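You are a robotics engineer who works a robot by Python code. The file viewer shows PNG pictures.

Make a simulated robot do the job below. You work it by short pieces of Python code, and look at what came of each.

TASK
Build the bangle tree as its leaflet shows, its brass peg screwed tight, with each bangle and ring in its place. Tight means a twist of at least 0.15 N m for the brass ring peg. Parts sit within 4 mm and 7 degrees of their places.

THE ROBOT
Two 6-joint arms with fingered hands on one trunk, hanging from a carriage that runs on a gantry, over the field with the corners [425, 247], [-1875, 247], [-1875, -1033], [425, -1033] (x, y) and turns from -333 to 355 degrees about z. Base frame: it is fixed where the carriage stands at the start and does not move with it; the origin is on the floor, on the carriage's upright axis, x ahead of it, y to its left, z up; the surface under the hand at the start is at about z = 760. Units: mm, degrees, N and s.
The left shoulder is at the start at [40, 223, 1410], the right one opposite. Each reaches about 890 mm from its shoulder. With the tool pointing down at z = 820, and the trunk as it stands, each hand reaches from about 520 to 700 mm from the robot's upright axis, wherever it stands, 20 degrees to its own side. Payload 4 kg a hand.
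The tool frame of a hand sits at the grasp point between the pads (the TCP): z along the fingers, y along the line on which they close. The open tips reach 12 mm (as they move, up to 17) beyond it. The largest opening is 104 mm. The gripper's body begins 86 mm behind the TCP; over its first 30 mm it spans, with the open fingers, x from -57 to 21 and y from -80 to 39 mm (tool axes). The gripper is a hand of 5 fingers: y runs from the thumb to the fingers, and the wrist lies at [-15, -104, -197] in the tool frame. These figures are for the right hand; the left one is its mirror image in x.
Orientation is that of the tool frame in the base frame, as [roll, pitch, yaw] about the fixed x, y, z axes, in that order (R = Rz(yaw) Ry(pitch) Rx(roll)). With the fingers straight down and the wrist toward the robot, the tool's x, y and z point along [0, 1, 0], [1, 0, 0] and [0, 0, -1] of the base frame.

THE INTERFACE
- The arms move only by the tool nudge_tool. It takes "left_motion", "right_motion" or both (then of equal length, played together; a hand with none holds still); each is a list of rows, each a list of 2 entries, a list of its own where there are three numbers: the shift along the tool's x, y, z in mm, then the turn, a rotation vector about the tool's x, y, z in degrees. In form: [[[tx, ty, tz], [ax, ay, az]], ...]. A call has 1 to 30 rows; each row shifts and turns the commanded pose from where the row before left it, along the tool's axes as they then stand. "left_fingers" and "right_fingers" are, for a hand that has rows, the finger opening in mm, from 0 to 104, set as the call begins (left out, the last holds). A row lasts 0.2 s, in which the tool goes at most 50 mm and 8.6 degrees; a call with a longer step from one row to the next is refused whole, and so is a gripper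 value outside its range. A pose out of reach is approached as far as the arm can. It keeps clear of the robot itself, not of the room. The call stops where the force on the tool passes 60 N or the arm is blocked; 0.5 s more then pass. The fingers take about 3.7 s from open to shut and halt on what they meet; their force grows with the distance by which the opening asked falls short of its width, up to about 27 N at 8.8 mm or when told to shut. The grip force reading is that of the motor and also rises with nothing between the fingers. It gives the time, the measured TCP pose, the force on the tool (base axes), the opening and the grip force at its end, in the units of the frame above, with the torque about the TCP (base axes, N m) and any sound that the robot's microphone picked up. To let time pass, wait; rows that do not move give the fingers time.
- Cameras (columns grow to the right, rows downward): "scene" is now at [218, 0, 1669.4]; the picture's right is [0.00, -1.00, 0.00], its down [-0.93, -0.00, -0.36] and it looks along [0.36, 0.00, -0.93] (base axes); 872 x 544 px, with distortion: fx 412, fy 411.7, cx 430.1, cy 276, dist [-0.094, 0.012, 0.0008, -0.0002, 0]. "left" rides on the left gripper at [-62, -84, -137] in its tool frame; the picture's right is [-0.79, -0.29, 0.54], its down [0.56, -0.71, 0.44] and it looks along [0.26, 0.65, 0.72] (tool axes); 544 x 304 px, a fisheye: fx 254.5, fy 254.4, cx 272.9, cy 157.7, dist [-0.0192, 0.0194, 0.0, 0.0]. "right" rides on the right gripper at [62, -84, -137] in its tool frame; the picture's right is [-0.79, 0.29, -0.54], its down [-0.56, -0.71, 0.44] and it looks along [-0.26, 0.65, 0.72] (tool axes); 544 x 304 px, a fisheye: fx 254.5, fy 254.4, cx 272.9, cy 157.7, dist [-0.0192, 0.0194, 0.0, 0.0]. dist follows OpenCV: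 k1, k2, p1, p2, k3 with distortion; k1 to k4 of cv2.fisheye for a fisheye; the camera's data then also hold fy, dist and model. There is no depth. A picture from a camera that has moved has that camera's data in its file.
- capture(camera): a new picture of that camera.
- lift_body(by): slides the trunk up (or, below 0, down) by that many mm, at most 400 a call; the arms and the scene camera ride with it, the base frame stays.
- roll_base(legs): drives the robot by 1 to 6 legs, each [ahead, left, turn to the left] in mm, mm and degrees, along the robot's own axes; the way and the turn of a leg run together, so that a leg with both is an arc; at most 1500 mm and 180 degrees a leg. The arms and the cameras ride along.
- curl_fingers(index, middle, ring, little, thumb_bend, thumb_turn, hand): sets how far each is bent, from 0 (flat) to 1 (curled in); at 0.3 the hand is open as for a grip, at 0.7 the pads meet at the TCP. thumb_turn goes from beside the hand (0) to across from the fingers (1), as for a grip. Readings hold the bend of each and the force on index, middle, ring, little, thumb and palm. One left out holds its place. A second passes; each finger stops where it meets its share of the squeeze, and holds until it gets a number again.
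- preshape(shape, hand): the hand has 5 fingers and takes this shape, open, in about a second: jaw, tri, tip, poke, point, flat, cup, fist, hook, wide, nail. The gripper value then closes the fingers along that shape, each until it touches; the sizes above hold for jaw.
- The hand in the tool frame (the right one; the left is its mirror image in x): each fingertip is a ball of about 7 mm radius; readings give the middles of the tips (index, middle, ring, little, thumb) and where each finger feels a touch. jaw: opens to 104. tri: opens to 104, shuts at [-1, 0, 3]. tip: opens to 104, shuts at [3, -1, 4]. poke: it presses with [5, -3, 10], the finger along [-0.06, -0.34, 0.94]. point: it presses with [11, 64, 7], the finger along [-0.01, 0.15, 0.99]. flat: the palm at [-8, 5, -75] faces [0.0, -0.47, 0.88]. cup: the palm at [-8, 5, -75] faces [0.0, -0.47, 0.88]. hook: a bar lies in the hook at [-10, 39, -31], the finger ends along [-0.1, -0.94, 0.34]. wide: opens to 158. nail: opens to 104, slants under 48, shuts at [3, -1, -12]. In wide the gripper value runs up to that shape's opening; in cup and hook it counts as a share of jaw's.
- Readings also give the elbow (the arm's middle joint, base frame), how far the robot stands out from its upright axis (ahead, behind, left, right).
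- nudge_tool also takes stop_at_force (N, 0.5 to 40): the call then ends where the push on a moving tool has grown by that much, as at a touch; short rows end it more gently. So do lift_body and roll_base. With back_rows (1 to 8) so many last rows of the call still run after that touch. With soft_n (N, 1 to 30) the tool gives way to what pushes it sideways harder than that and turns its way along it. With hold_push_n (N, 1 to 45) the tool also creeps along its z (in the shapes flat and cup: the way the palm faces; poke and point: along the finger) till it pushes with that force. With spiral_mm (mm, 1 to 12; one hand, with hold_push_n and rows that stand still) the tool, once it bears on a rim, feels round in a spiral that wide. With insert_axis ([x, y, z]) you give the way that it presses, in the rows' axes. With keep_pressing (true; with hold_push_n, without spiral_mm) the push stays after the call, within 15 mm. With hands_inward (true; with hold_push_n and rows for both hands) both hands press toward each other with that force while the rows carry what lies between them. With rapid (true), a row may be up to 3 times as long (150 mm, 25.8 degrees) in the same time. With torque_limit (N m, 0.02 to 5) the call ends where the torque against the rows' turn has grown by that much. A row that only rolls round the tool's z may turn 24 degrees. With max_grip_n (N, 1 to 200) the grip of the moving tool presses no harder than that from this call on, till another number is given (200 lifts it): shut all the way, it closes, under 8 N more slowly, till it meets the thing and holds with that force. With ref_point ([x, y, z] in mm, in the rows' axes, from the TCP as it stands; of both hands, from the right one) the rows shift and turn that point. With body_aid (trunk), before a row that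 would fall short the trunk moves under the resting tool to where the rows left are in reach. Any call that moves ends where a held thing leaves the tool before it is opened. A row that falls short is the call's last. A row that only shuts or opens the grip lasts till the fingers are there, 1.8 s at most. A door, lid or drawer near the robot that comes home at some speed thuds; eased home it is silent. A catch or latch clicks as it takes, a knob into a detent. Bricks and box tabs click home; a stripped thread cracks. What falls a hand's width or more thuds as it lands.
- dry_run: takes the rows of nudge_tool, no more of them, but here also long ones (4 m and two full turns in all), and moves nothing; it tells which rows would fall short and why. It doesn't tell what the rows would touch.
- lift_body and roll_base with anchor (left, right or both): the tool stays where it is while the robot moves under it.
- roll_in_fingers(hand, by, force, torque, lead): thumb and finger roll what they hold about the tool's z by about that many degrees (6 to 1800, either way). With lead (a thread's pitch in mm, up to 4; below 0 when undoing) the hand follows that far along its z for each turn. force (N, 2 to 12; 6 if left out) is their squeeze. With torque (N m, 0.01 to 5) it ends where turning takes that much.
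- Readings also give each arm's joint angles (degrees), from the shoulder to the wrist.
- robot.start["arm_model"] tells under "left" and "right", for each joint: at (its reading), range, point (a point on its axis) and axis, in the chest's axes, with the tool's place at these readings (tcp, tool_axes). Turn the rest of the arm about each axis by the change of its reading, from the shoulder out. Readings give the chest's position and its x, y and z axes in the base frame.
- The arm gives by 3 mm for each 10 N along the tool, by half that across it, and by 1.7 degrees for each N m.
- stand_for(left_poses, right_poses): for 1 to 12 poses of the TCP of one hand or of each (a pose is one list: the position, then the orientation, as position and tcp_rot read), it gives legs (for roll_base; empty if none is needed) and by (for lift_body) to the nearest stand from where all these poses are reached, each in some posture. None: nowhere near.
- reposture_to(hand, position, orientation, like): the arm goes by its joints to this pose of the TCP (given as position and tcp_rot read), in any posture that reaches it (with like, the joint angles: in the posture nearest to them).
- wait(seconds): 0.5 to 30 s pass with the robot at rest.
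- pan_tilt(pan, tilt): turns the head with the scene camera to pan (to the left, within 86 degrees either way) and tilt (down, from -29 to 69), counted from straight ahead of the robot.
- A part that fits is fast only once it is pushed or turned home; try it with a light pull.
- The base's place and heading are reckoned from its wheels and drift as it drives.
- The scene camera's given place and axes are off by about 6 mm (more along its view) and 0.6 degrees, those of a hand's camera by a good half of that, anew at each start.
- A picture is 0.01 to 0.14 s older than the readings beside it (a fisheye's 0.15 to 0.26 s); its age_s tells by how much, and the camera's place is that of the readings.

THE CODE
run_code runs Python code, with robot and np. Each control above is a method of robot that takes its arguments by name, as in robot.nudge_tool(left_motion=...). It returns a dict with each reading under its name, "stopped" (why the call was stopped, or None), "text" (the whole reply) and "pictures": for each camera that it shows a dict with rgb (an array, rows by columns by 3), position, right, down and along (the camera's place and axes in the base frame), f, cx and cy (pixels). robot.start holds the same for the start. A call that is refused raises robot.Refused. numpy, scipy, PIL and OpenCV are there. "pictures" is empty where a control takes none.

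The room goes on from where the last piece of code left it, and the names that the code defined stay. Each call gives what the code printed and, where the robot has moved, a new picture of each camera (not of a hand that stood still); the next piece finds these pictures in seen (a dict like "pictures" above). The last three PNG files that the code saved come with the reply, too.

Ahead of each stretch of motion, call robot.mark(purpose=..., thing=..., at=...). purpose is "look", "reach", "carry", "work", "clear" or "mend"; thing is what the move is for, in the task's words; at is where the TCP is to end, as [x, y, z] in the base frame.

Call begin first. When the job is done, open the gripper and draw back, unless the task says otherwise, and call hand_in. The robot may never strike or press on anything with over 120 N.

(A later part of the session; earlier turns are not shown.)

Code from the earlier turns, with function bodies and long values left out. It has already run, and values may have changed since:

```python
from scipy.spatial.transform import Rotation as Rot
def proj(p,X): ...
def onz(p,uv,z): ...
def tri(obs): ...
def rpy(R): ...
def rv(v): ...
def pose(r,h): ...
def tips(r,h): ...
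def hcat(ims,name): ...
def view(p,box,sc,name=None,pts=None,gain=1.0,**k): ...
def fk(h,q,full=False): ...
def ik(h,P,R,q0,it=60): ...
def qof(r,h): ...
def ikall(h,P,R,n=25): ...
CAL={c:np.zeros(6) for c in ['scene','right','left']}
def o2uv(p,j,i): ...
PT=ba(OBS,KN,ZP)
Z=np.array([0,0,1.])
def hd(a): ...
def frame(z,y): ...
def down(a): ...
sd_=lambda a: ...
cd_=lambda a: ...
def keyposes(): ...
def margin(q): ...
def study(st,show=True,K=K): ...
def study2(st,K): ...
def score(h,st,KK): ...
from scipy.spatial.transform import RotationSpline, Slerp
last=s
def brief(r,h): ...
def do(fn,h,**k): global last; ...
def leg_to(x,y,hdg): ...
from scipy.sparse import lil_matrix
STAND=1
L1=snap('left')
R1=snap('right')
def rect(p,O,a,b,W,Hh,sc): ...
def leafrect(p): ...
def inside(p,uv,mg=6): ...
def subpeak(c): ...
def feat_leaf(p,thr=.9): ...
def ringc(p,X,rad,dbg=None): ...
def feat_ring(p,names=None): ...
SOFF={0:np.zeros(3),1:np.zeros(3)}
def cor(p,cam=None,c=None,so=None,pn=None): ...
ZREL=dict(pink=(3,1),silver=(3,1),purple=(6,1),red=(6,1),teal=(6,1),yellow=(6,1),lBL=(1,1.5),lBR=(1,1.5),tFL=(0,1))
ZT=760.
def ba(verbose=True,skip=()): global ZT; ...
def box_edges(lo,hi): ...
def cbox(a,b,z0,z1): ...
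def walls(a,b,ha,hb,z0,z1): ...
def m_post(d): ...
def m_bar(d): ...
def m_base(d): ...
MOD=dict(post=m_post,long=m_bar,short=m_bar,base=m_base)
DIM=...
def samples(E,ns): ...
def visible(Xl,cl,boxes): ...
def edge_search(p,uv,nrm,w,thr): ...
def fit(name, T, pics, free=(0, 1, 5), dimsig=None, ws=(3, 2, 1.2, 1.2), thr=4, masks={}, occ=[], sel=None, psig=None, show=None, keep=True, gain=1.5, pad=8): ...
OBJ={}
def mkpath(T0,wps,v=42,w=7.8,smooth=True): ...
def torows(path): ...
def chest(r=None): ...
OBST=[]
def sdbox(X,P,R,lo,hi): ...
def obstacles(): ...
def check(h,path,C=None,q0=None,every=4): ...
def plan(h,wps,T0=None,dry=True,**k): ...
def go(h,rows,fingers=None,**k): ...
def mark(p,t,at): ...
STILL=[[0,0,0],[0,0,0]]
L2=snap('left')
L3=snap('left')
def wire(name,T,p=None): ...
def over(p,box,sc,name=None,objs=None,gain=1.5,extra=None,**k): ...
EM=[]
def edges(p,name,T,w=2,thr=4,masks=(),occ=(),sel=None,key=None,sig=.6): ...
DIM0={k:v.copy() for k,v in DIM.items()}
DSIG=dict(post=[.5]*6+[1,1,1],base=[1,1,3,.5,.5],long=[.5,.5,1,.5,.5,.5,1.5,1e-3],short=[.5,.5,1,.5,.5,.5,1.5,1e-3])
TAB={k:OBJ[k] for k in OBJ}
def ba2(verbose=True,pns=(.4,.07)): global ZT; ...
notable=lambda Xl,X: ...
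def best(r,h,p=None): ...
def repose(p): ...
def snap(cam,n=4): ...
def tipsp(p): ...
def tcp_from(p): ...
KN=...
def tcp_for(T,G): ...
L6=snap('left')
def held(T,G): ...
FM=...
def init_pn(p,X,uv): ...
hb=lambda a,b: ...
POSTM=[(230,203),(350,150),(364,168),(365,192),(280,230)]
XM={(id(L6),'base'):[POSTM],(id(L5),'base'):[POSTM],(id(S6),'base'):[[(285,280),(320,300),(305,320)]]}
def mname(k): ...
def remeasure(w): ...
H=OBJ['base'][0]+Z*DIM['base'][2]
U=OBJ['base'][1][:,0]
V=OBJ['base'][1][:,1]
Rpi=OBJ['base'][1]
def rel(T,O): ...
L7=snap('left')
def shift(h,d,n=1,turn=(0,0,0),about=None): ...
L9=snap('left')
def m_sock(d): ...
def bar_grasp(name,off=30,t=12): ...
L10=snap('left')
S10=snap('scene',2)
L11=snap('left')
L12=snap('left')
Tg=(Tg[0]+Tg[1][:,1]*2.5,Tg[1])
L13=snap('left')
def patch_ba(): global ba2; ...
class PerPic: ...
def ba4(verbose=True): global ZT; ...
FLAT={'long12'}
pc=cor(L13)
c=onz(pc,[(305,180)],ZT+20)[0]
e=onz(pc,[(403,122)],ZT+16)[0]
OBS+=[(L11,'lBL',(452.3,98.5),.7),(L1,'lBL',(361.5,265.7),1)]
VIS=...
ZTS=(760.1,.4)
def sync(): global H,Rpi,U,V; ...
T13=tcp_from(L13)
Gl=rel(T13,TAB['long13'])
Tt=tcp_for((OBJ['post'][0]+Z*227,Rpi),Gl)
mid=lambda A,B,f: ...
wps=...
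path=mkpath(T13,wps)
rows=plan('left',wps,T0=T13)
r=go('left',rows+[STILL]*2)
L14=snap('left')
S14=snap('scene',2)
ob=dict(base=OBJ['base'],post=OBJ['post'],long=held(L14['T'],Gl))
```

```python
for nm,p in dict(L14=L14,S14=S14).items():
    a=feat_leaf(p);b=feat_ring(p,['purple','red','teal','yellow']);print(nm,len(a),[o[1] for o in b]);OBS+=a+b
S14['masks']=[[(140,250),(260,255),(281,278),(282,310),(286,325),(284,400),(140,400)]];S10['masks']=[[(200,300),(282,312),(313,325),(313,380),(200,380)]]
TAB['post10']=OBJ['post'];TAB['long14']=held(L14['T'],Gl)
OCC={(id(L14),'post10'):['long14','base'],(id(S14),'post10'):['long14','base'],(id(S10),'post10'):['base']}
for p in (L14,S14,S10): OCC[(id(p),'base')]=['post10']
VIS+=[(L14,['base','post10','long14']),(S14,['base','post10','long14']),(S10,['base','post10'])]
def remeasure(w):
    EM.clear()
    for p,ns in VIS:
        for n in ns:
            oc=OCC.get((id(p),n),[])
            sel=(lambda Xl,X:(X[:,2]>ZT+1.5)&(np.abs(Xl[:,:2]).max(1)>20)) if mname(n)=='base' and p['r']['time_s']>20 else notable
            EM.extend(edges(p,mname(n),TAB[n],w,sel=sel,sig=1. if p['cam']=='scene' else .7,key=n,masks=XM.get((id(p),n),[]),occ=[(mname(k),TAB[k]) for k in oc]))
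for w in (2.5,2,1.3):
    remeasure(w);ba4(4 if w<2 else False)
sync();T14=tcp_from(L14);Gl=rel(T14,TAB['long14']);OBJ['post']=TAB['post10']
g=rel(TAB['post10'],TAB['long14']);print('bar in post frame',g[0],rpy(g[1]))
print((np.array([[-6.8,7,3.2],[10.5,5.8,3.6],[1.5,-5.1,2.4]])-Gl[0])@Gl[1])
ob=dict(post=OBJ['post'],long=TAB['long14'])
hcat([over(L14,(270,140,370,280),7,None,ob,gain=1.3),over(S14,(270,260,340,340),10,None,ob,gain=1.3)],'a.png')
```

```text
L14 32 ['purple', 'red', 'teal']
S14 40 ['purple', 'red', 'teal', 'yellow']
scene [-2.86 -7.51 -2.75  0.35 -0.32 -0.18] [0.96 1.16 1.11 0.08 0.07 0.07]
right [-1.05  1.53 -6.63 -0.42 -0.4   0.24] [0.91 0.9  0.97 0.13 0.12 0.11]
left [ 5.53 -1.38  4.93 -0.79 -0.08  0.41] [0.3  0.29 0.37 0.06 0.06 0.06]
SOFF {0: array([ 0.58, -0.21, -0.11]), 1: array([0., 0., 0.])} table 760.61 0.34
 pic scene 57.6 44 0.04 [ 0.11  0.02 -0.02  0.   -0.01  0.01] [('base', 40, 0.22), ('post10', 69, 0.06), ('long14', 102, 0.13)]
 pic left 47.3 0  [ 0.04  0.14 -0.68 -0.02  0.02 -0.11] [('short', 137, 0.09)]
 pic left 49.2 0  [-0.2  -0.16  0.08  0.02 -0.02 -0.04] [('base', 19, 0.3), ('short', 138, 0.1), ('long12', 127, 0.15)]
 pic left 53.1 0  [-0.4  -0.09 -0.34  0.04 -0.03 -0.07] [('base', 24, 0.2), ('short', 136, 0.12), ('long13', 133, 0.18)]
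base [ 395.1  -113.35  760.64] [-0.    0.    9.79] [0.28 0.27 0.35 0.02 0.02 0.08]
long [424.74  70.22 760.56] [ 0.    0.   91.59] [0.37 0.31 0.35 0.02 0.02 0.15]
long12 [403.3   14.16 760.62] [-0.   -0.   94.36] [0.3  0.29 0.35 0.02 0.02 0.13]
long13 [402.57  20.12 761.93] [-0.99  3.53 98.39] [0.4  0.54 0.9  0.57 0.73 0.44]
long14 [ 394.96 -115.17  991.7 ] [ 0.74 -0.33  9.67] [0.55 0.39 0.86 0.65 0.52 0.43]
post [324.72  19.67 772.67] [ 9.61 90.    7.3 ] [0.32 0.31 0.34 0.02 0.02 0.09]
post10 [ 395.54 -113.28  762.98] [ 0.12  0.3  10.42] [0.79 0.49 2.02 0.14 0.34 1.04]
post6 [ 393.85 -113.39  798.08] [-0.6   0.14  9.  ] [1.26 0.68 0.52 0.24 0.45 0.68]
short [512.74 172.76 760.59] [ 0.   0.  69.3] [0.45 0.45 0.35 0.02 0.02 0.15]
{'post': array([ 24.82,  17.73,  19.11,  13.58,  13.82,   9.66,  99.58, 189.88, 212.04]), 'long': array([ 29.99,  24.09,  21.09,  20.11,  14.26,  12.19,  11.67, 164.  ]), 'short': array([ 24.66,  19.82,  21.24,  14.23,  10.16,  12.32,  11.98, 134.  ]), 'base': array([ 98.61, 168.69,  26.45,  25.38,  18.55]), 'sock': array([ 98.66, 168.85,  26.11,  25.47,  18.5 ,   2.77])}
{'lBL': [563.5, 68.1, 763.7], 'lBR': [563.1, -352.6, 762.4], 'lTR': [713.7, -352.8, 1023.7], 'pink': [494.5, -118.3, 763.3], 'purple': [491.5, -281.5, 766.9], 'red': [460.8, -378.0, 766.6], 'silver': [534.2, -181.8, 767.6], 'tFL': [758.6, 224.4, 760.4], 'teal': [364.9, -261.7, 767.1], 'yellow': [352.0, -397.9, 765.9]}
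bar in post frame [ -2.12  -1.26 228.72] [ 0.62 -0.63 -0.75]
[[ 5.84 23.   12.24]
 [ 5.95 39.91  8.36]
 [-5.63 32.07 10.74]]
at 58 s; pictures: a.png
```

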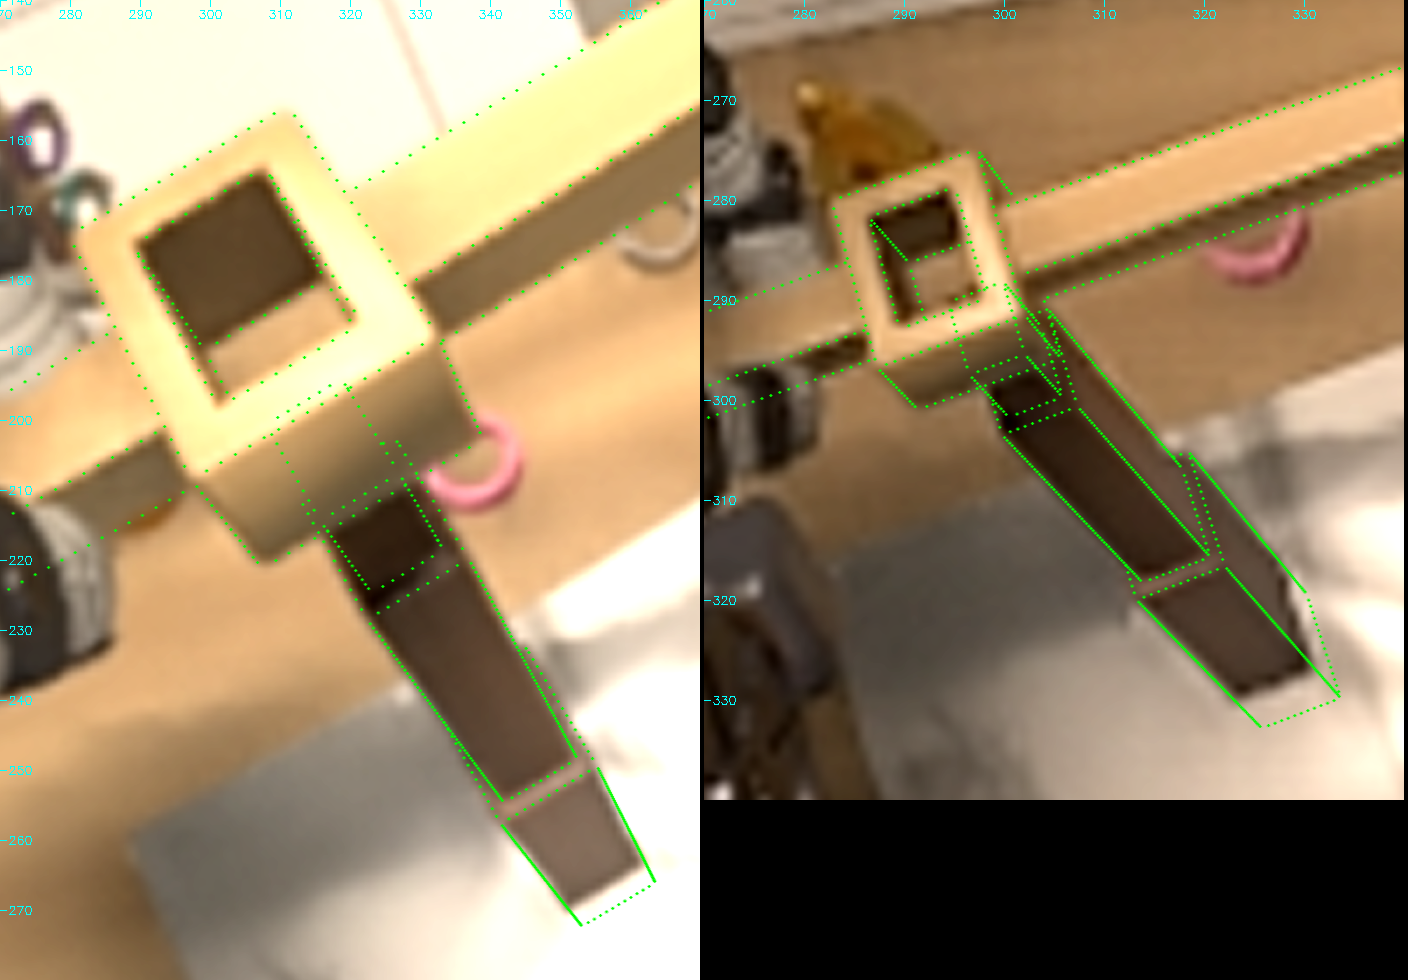

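```python
PP=fit('post',(OBJ['base'][0]+Z*5,Rpi),[L14,S14,S10],free=(0,1,3,4,5),psig=[.3,.3,1,1,1,.5],occ=[('base',OBJ['base']),('long',TAB['long14'])],masks={0:FM,1:S14['masks']},ws=(1.5,1.2,1))
print(rel(PP,TAB['long14'])[0]);OBJ['post']=PP
on=lambda z,PP_=None:((PP_ or OBJ['post'])[0]+(PP_ or OBJ['post'])[1][:,2]*z,(PP_ or OBJ['post'])[1])
Ta=tcp_for(on(219),Gl);Tb=tcp_for(on(193),Gl)
mark('carry','long bar',Tb[0])
r=go('left',torows(mkpath(T14,[Ta,Tb],v=3.6))+[STILL]*2,stop_at_force=3)
L15=snap('left');S15=snap('scene',2);L15['masks']=FM;print(Tb[0],L15['T'][0])
B15=fit('long',held(L15['T'],Gl),[L15,S15],free=range(6),psig=[1,1,.5,1,1,1],occ=[('post',PP)],masks={0:FM,1:[[(140,250),(285,255),(290,400),(140,400)]]},ws=(2,1.5,1.2))
P15=fit('post',PP,[L15,S15],free=(0,1,3,4,5),psig=[.3,.3,1,1,1,.5],occ=[('base',OBJ['base']),('long',B15)],masks={0:FM},ws=(1.5,1.2,1))
g=rel(P15,B15);print(g[0],rpy(g[1]))
ob=dict(post=P15,long=B15)
hcat([over(L15,(270,140,360,260),8,None,ob,gain=1.3),over(S15,(280,270,340,340),12,None,ob,gain=1.3)],'a.png')
```

```text
post P [ 395.3  -113.47  765.64] rpy [ 0.14  0.14 10.02] dims [ 24.82  17.73  19.11  13.58  13.82   9.66  99.58 189.88 212.04] n [164, 239, 242] med 0.14 sd [0.21 0.11 0.04 0.09 0.19]
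[ -1.17  -1.07 226.07]
t 60.6 stop: None | P [390.4, -82.4, 972.3] rot [176.8, 11.1, 95.9] F [-0.1, 0.0, -0.3] M [0.01, 0.0, 0.0] open 5.7 gf 26.9 ff [13.2, 12.9, 0.1, 0.0, 26.1, 0.0] q [-4.8, -5.4, 0.0, 129.4, -7.1, -82.9, 17.6] chest [-86.8, -240.6, 1350.4]
   extra {'left_mean force': [-0.22, -0.13, -0.17], 'left_touch': [[-7.2, 7.2, 3.0], [10.1, 6.1, 4.2], None, None, [1.6, -6.9, 3.5]], 'right_mean force': [-0.4, -0.01, 0.4], "left joints allow a turn about the tool's z of": [130.0, -10.0]}
[389.79 -83.72 972.37] [390.05 -80.88 972.18]
long P [ 395.93 -110.97  958.7 ] rpy [ 0.19 -0.78 10.12] dims [ 29.99  24.09  21.09  20.11  14.26  12.19  11.67 164.  ] n [242, 239] med 0.16 sd [0.14 0.07 0.2  0.19 0.18 0.12]
post P [ 396.01 -113.    765.64] rpy [ 0.09 -0.06  9.84] dims [ 24.82  17.73  19.11  13.58  13.82   9.66  99.58 189.88 212.04] n [152, 201] med 0.16 sd [0.31 0.13 0.04 0.09 0.25]
[  0.49   2.31 193.06] [ 0.1  -0.71  0.28]
at 61 s; pictures: scene, left, a.png
```

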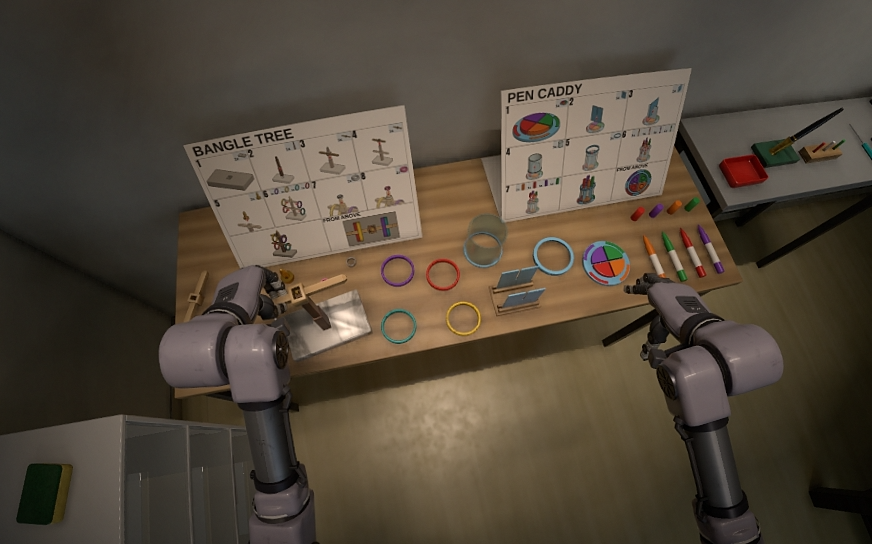

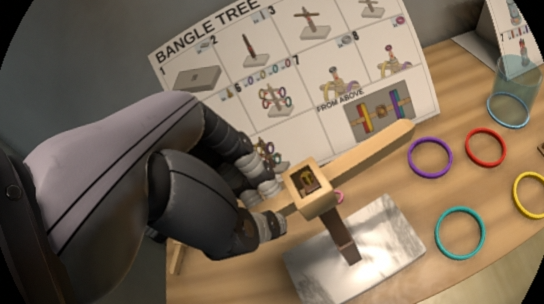

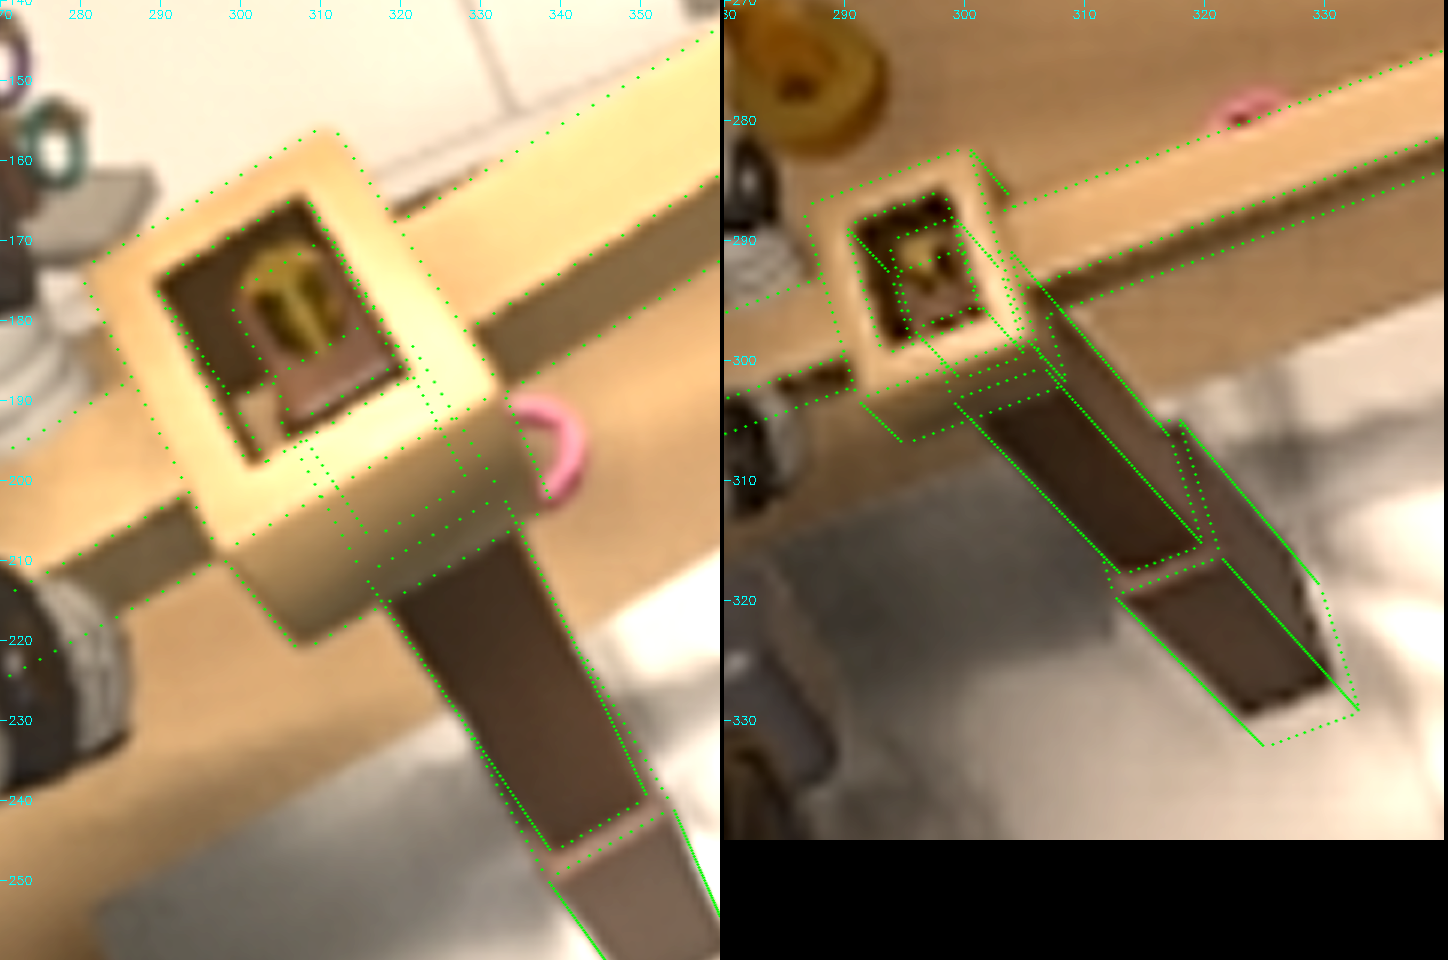

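```python
def look_bar(name,G,PP,tag='a.png',occ2=[]):
    L=snap('left');S=snap('scene',2);L['masks']=FM;B0=held(L['T'],G);u=proj(cor(S),B0[0]+Z*10)[0]
    B=fit(name,B0,[L,S],free=range(6),psig=[1,1,.5,1,1,1],occ=[('post',PP)],masks={0:FM,1:[[(140,200),(u[0]-22,u[1]-50),(u[0]-2,u[1]+50),(140,400)]]},ws=(2,1.5,1.2))
    P=fit('post',PP,[L,S],free=(0,1,3,4,5),psig=[.3,.3,1,1,1,.5],occ=[('base',OBJ['base']),(name,B)]+occ2,masks={0:FM},ws=(1.5,1.2,1))
    g=rel(P,B);print('REL',g[0],rpy(g[1]),'tcp',L['T'][0])
    ob={'post':P,name:B}
    hcat([over(L,(270,130,360,250),8,None,ob,gain=1.2),over(S,(u[0]-30,u[1]-35,u[0]+30,u[1]+35),12,None,ob,gain=1.2)],tag)
    return L,S,B,P,g
mark('carry','long bar',Tb[0]-Z*1.5)
r=go('left',shift('left',-2.1*V-.4*U-1.5*Z,1,turn=.4*V,about=B15[0])+[STILL]*2)
L16,S16,B16,P16,g=look_bar('long',Gl,P15)
```

```text
t 61.3 stop: None | P [390.4, -84.6, 970.0] rot [177.2, 11.0, 96.0] F [-0.4, -0.6, -0.3] M [-0.01, 0.01, -0.04] open 5.7 gf 27.6 ff [13.2, 12.9, 0.0, 0.0, 26.2, 0.0] q [-4.3, -6.2, 0.0, 128.8, -7.7, -83.2, 17.2] chest [-86.9, -240.6, 1350.4]
   extra {'left_mean force': [0.19, 0.1, 0.06], 'left_touch': [[-7.1, 7.3, 2.9], [9.4, 6.0, 3.9], None, None, [0.8, -5.8, 2.5]], 'right_mean force': [-0.13, -0.21, 0.58], "left joints allow a turn about the tool's z of": [130.0, -10.0]}
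long P [ 396.55 -113.86  955.49] rpy [-0.03 -0.46  9.91] dims [ 29.99  24.09  21.09  20.11  14.26  12.19  11.67 164.  ] n [252, 232] med 0.21 sd [0.19 0.09 0.27 0.29 0.23 0.18]
post P [ 397.65 -112.49  765.64] rpy [ 0.21 -0.44 10.2 ] dims [ 24.82  17.73  19.11  13.58  13.82   9.66  99.58 189.88 212.04] n [143, 217] med 0.14 sd [0.31 0.15 0.05 0.1  0.27]
REL [  0.14  -0.45 189.86] [-0.24 -0.02 -0.29] tcp [390.1  -83.76 969.97]
at 61 s; pictures: scene, a.png
```

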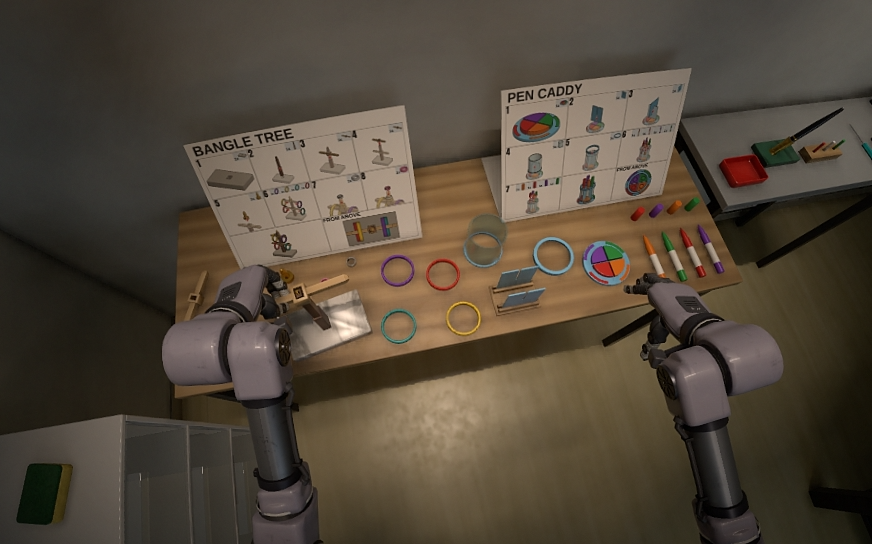

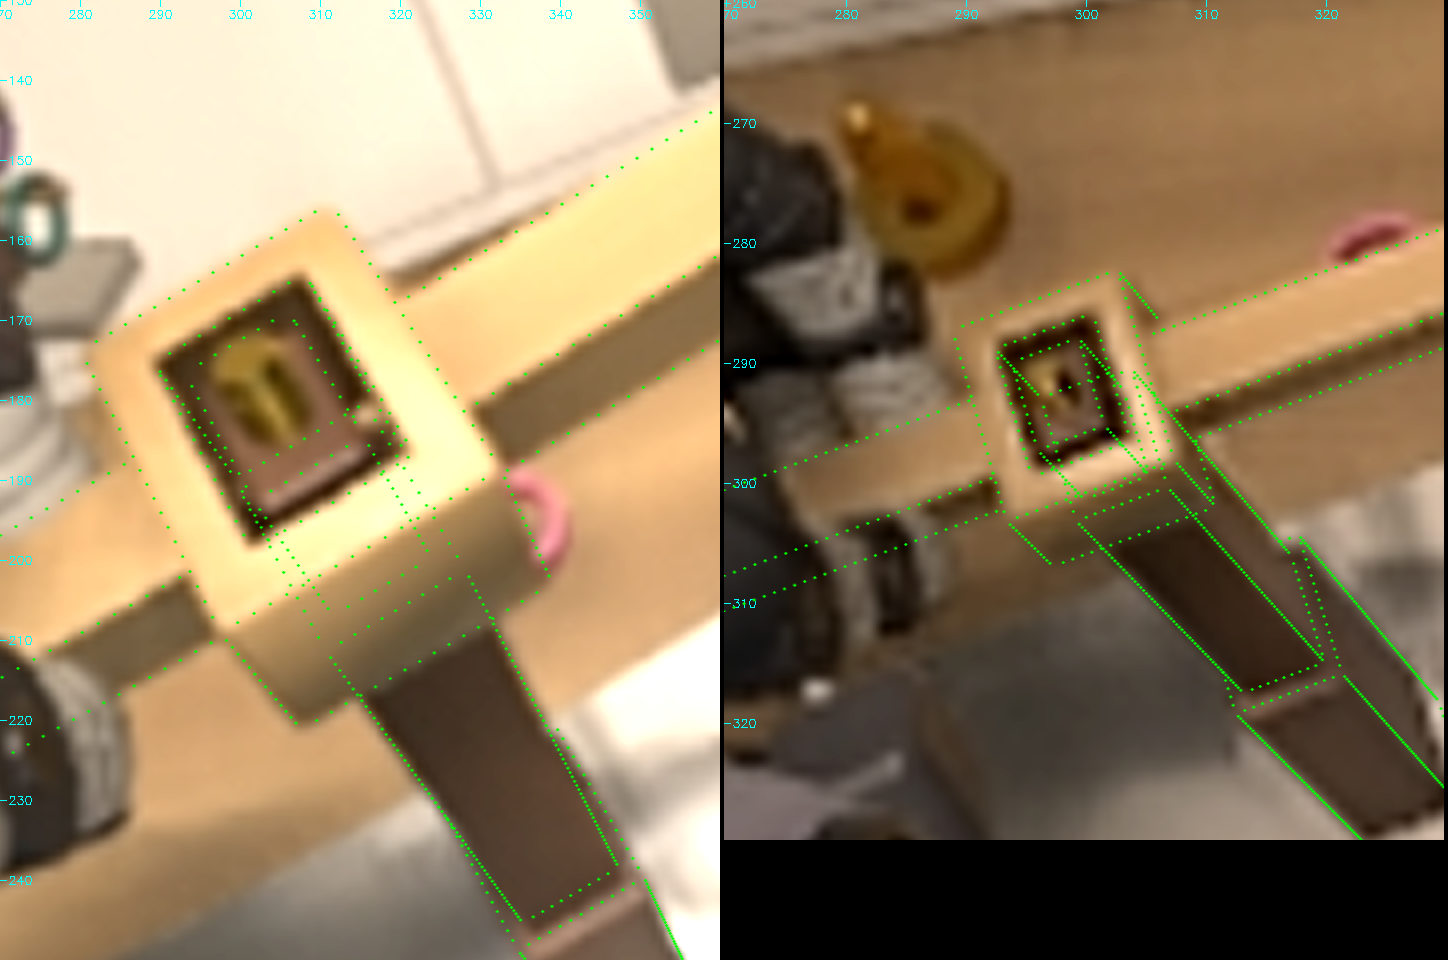

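```python
mark('carry','long bar',Tb[0]-Z*94)
rows=shift('left',.35*V-.4*U,1)+shift('left',-12*Z,9)
r=go('left',rows,stop_at_force=2.5)
L17,S17,B17,P17,g=look_bar('long',Gl,PP)
```

```text
t 63.7 stop: None | P [390.9, -85.1, 960.8] rot [177.2, 11.0, 96.0] F [-0.6, -0.1, -0.2] M [0.01, 0.01, 0.02] open 5.7 gf 26.7 ff [13.2, 13.0, 0.0, 0.1, 26.2, 0.2] q [-5.5, -5.9, 0.0, 127.7, -7.4, -81.0, 17.6] chest [-86.8, -240.6, 1350.4]
   extra {'left_touch': [[-6.2, 6.9, 2.8], [9.5, 5.1, 4.4], None, None, [0.4, -6.5, 2.9]], "left joints allow a turn about the tool's z of": [130.0, -10.0]}
long P [ 395.92 -113.99  945.53] rpy [ 0.02 -0.26  9.94] dims [ 29.99  24.09  21.09  20.11  14.26  12.19  11.67 164.  ] n [239, 222] med 0.21 sd [0.18 0.09 0.25 0.28 0.25 0.17]
post P [ 395.05 -114.27  765.64] rpy [ 0.01  0.16 10.31] dims [ 24.82  17.73  19.11  13.58  13.82   9.66  99.58 189.88 212.04] n [164, 213] med 0.18 sd [0.17 0.11 0.04 0.06 0.27]
REL [  0.4    0.14 179.9 ] [ 0.02 -0.42 -0.36] tcp [389.67 -83.99 959.82]
at 64 s; pictures: scene, left, a.png
```

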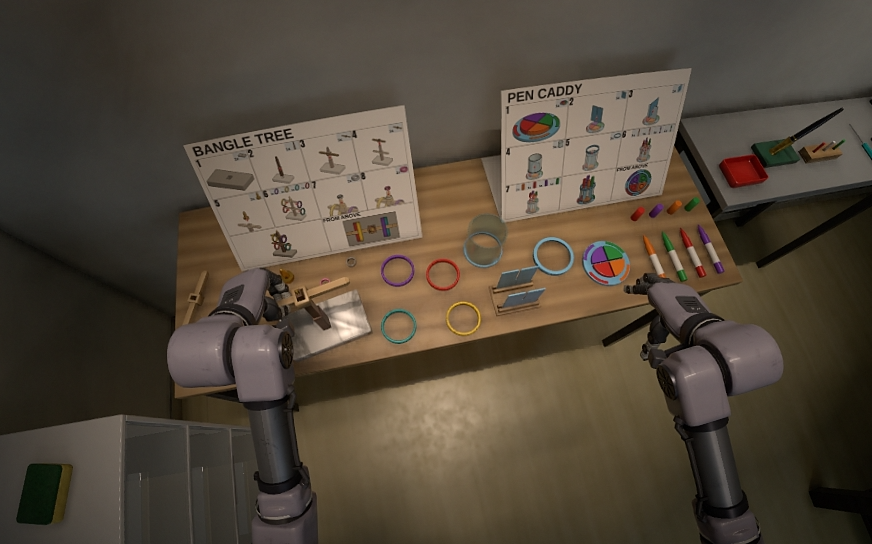

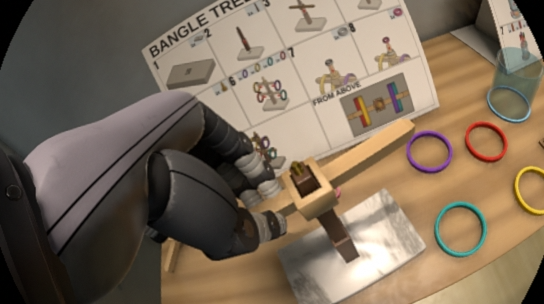

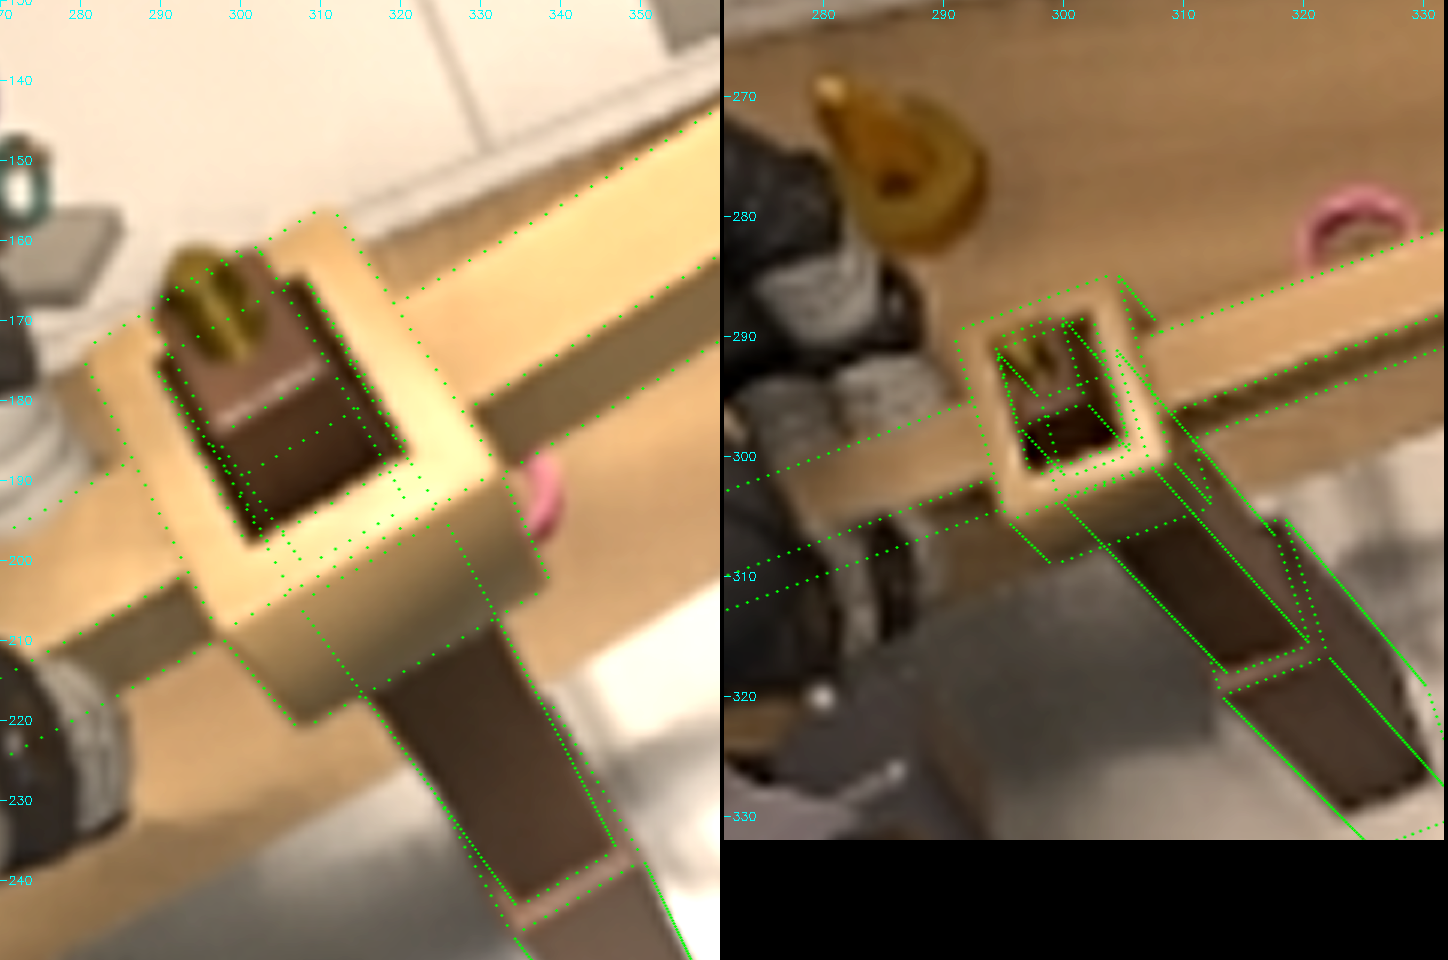

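```python
rows=shift('left',-72*Z,15)+shift('left',-12*Z,8)
r=go('left',rows,stop_at_force=4)
L18,S18,B18,P18,g=look_bar('long',Gl,PP)
```

```text
t 68.8 stop: stopped in row 23 (left hand): the force on the tool changed by as much as was asked; the commanded pose now lies on the row's line, as far along as the tool got | P [389.9, -84.0, 879.5] rot [177.2, 11.0, 96.0] F [-0.3, 0.2, 2.3] M [0.01, 0.04, -0.03] open 5.7 gf 26.5 ff [13.8, 13.0, 0.0, 0.0, 27.4, 0.0] q [-10.2, -4.6, 0.0, 116.3, -6.8, -65.0, 20.0] chest [-86.8, -240.5, 1350.3]
   extra {'left_touch': [[-7.1, 6.9, 2.4], [9.2, 5.7, 4.1], None, None, [0.6, -6.1, 3.1]], "left joints allow a turn about the tool's z of": [130.0, -20.0], 'stopped in row 23 (left hand)': "the force on the tool changed by as much as was asked; the commanded pose now lies on the row's line, as far along as the tool got"}
long P [ 396.7  -113.37  865.6 ] rpy [-0.83 -0.43  9.7 ] dims [ 29.99  24.09  21.09  20.11  14.26  12.19  11.67 164.  ] n [187, 181] med 0.2 sd [0.18 0.1  0.26 0.32 0.25 0.21]
post P [ 396.54 -112.72  765.64] rpy [0.31 0.2  9.1 ] dims [ 24.82  17.73  19.11  13.58  13.82   9.66  99.58 189.88 212.04] n [158, 190] med 0.17 sd [0.35 0.13 0.04 0.11 0.25]
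REL [-0.3  -0.13 99.97] [-1.14 -0.63  0.61] tcp [390.42 -83.38 879.62]
at 69 s; pictures: scene, left, a.png
```

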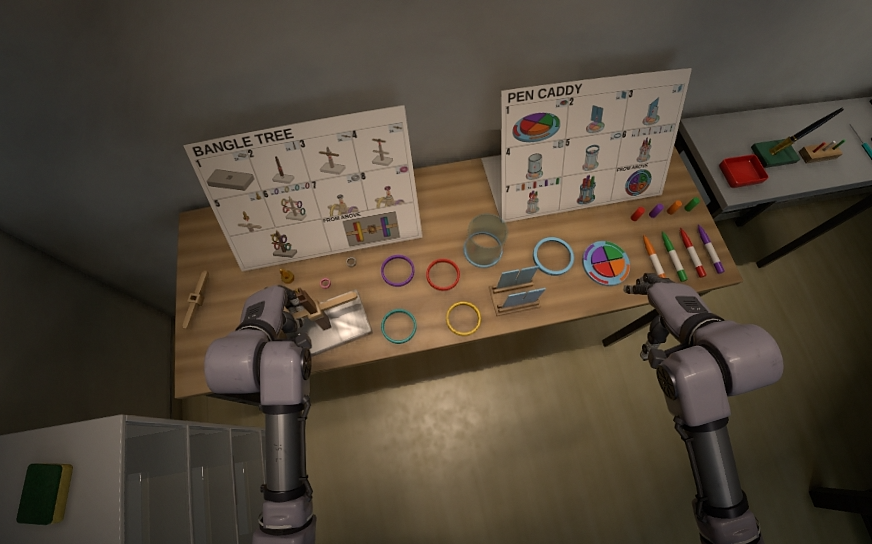

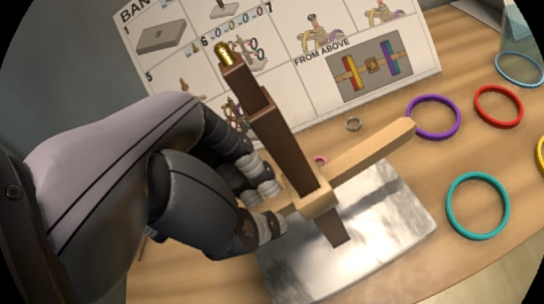

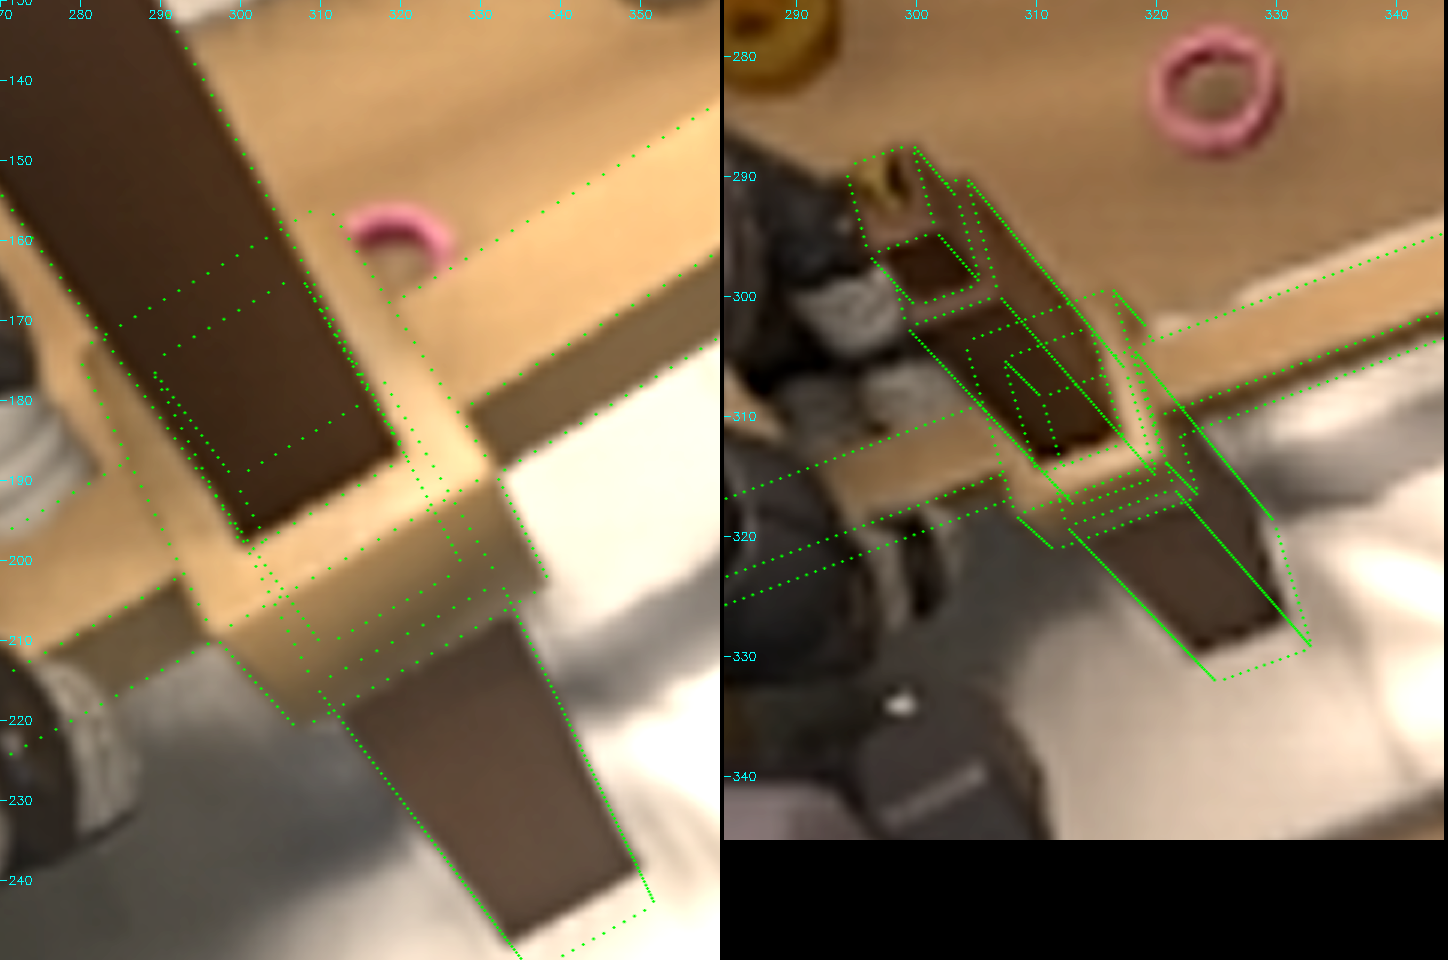

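```python
mark('clear','long bar',L18['T'][0]+Z*30+V*15)
r=go('left',[STILL]*2,27)
OBJ['long']=on(99.7)
OBST[:]=[('post',*OBJ['post'],*cbox(20,15,0,222)),('long',*OBJ['long'],*cbox(12,168,4,17))]
def bar_grasp2(name):
    P,R=bar_grasp(name,27.5,12);return P+Z*.3,rv([0,0,-3.5])@R
Tg=bar_grasp2('short');T0=best(last,'left')
wps=[(T0[0]+Z*30+V*12,T0[1],14),(T0[0]+Z*35+V*75+U*15,mid(T0[1],Tg[1],.15)),(Tg[0]+Z*28,Tg[1])]
rows=plan('left',wps,T0=T0)
mark('reach','short bar',Tg[0])
r=go('left',rows+[STILL]*2)
L19=snap('left');S19=snap('scene',2);L19['masks']=L12['masks'];print(L19['T'][0])
over(L19,(200,100,460,304),5,'a.png',ticks=20,gain=1.2);over(S19,(260,260,380,370),8,'b.png',gain=1.2);
```

```text
t 70.5 stop: None | P [389.9, -84.4, 879.0] rot [177.2, 11.0, 96.0] F [0.3, -0.8, 0.1] M [0.03, -0.03, -0.01] open 28.7 gf 0.1 ff [0.0, 0.0, 0.1, 0.0, 0.1, 0.1] q [-10.2, -4.6, 0.0, 116.2, -6.8, -64.9, 20.0] chest [-86.8, -240.6, 1350.4]
   extra {'left_mean force': [-0.2, 0.23, 0.7], 'right_mean force': [-0.08, -0.05, 0.0], "left joints allow a turn about the tool's z of": [130.0, -20.0]}
rows 13
   0 [391. -84. 879.] [-10.  -5. 116.  -7. -65.  20.] err 0.0 dq 0
   4 [390. -47. 910.] [-11.   3. 122.  -4. -70.  27.] err 0.0 dq 5
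   8 [432.  72. 868.] [ -9.  18. 106.  -8. -65.  62.] err 0.0 dq 8
   12 [484. 175. 807.] [  4.  22.  77. -14. -62.  87.] err 0.0 dq 7
   13 [487. 182. 803.] [  5.  22.  74. -14. -62.  88.] err 0.0 dq 3
  clear {'table': (28, 13, 15), 'leaf': (121, 12, 16), 'wall': (268, 13, 12), 'base': (80, 0, 16), 'post': (12, 0, 14), 'long': (10, 0, 16)}
  dry: every row is in reach
left fingertips at the last pose, as now bent (base frame): [[502.0, 196.0, 799.0], [487.0, 203.0, 796.0], [451.0, 190.0, 850.0], [434.0, 195.0, 854.0], [478.0, 161.0, 799.0]]
t 73.6 stop: None | P [488.1, 180.9, 801.5] rot [-179.9, 12.0, 155.5] F [0.4, 0.2, 0.3] M [0.0, -0.01, 0.0] open 28.7 gf 0.1 ff [0.1, 0.1, 0.0, 0.1, 0.1, 0.1] q [5.5, 21.7, 0.0, 73.7, -13.8, -61.7, 87.6] chest [-86.8, -240.6, 1350.4]
   extra {'left_mean force': [0.12, 0.4, -0.11], 'right_mean force': [0.33, -0.05, -0.02], "left joints allow a turn about the tool's z of": [140.0, -90.0]}
[488.05 181.06 801.15]
at 74 s; pictures: scene, left, a.png, b.png
```

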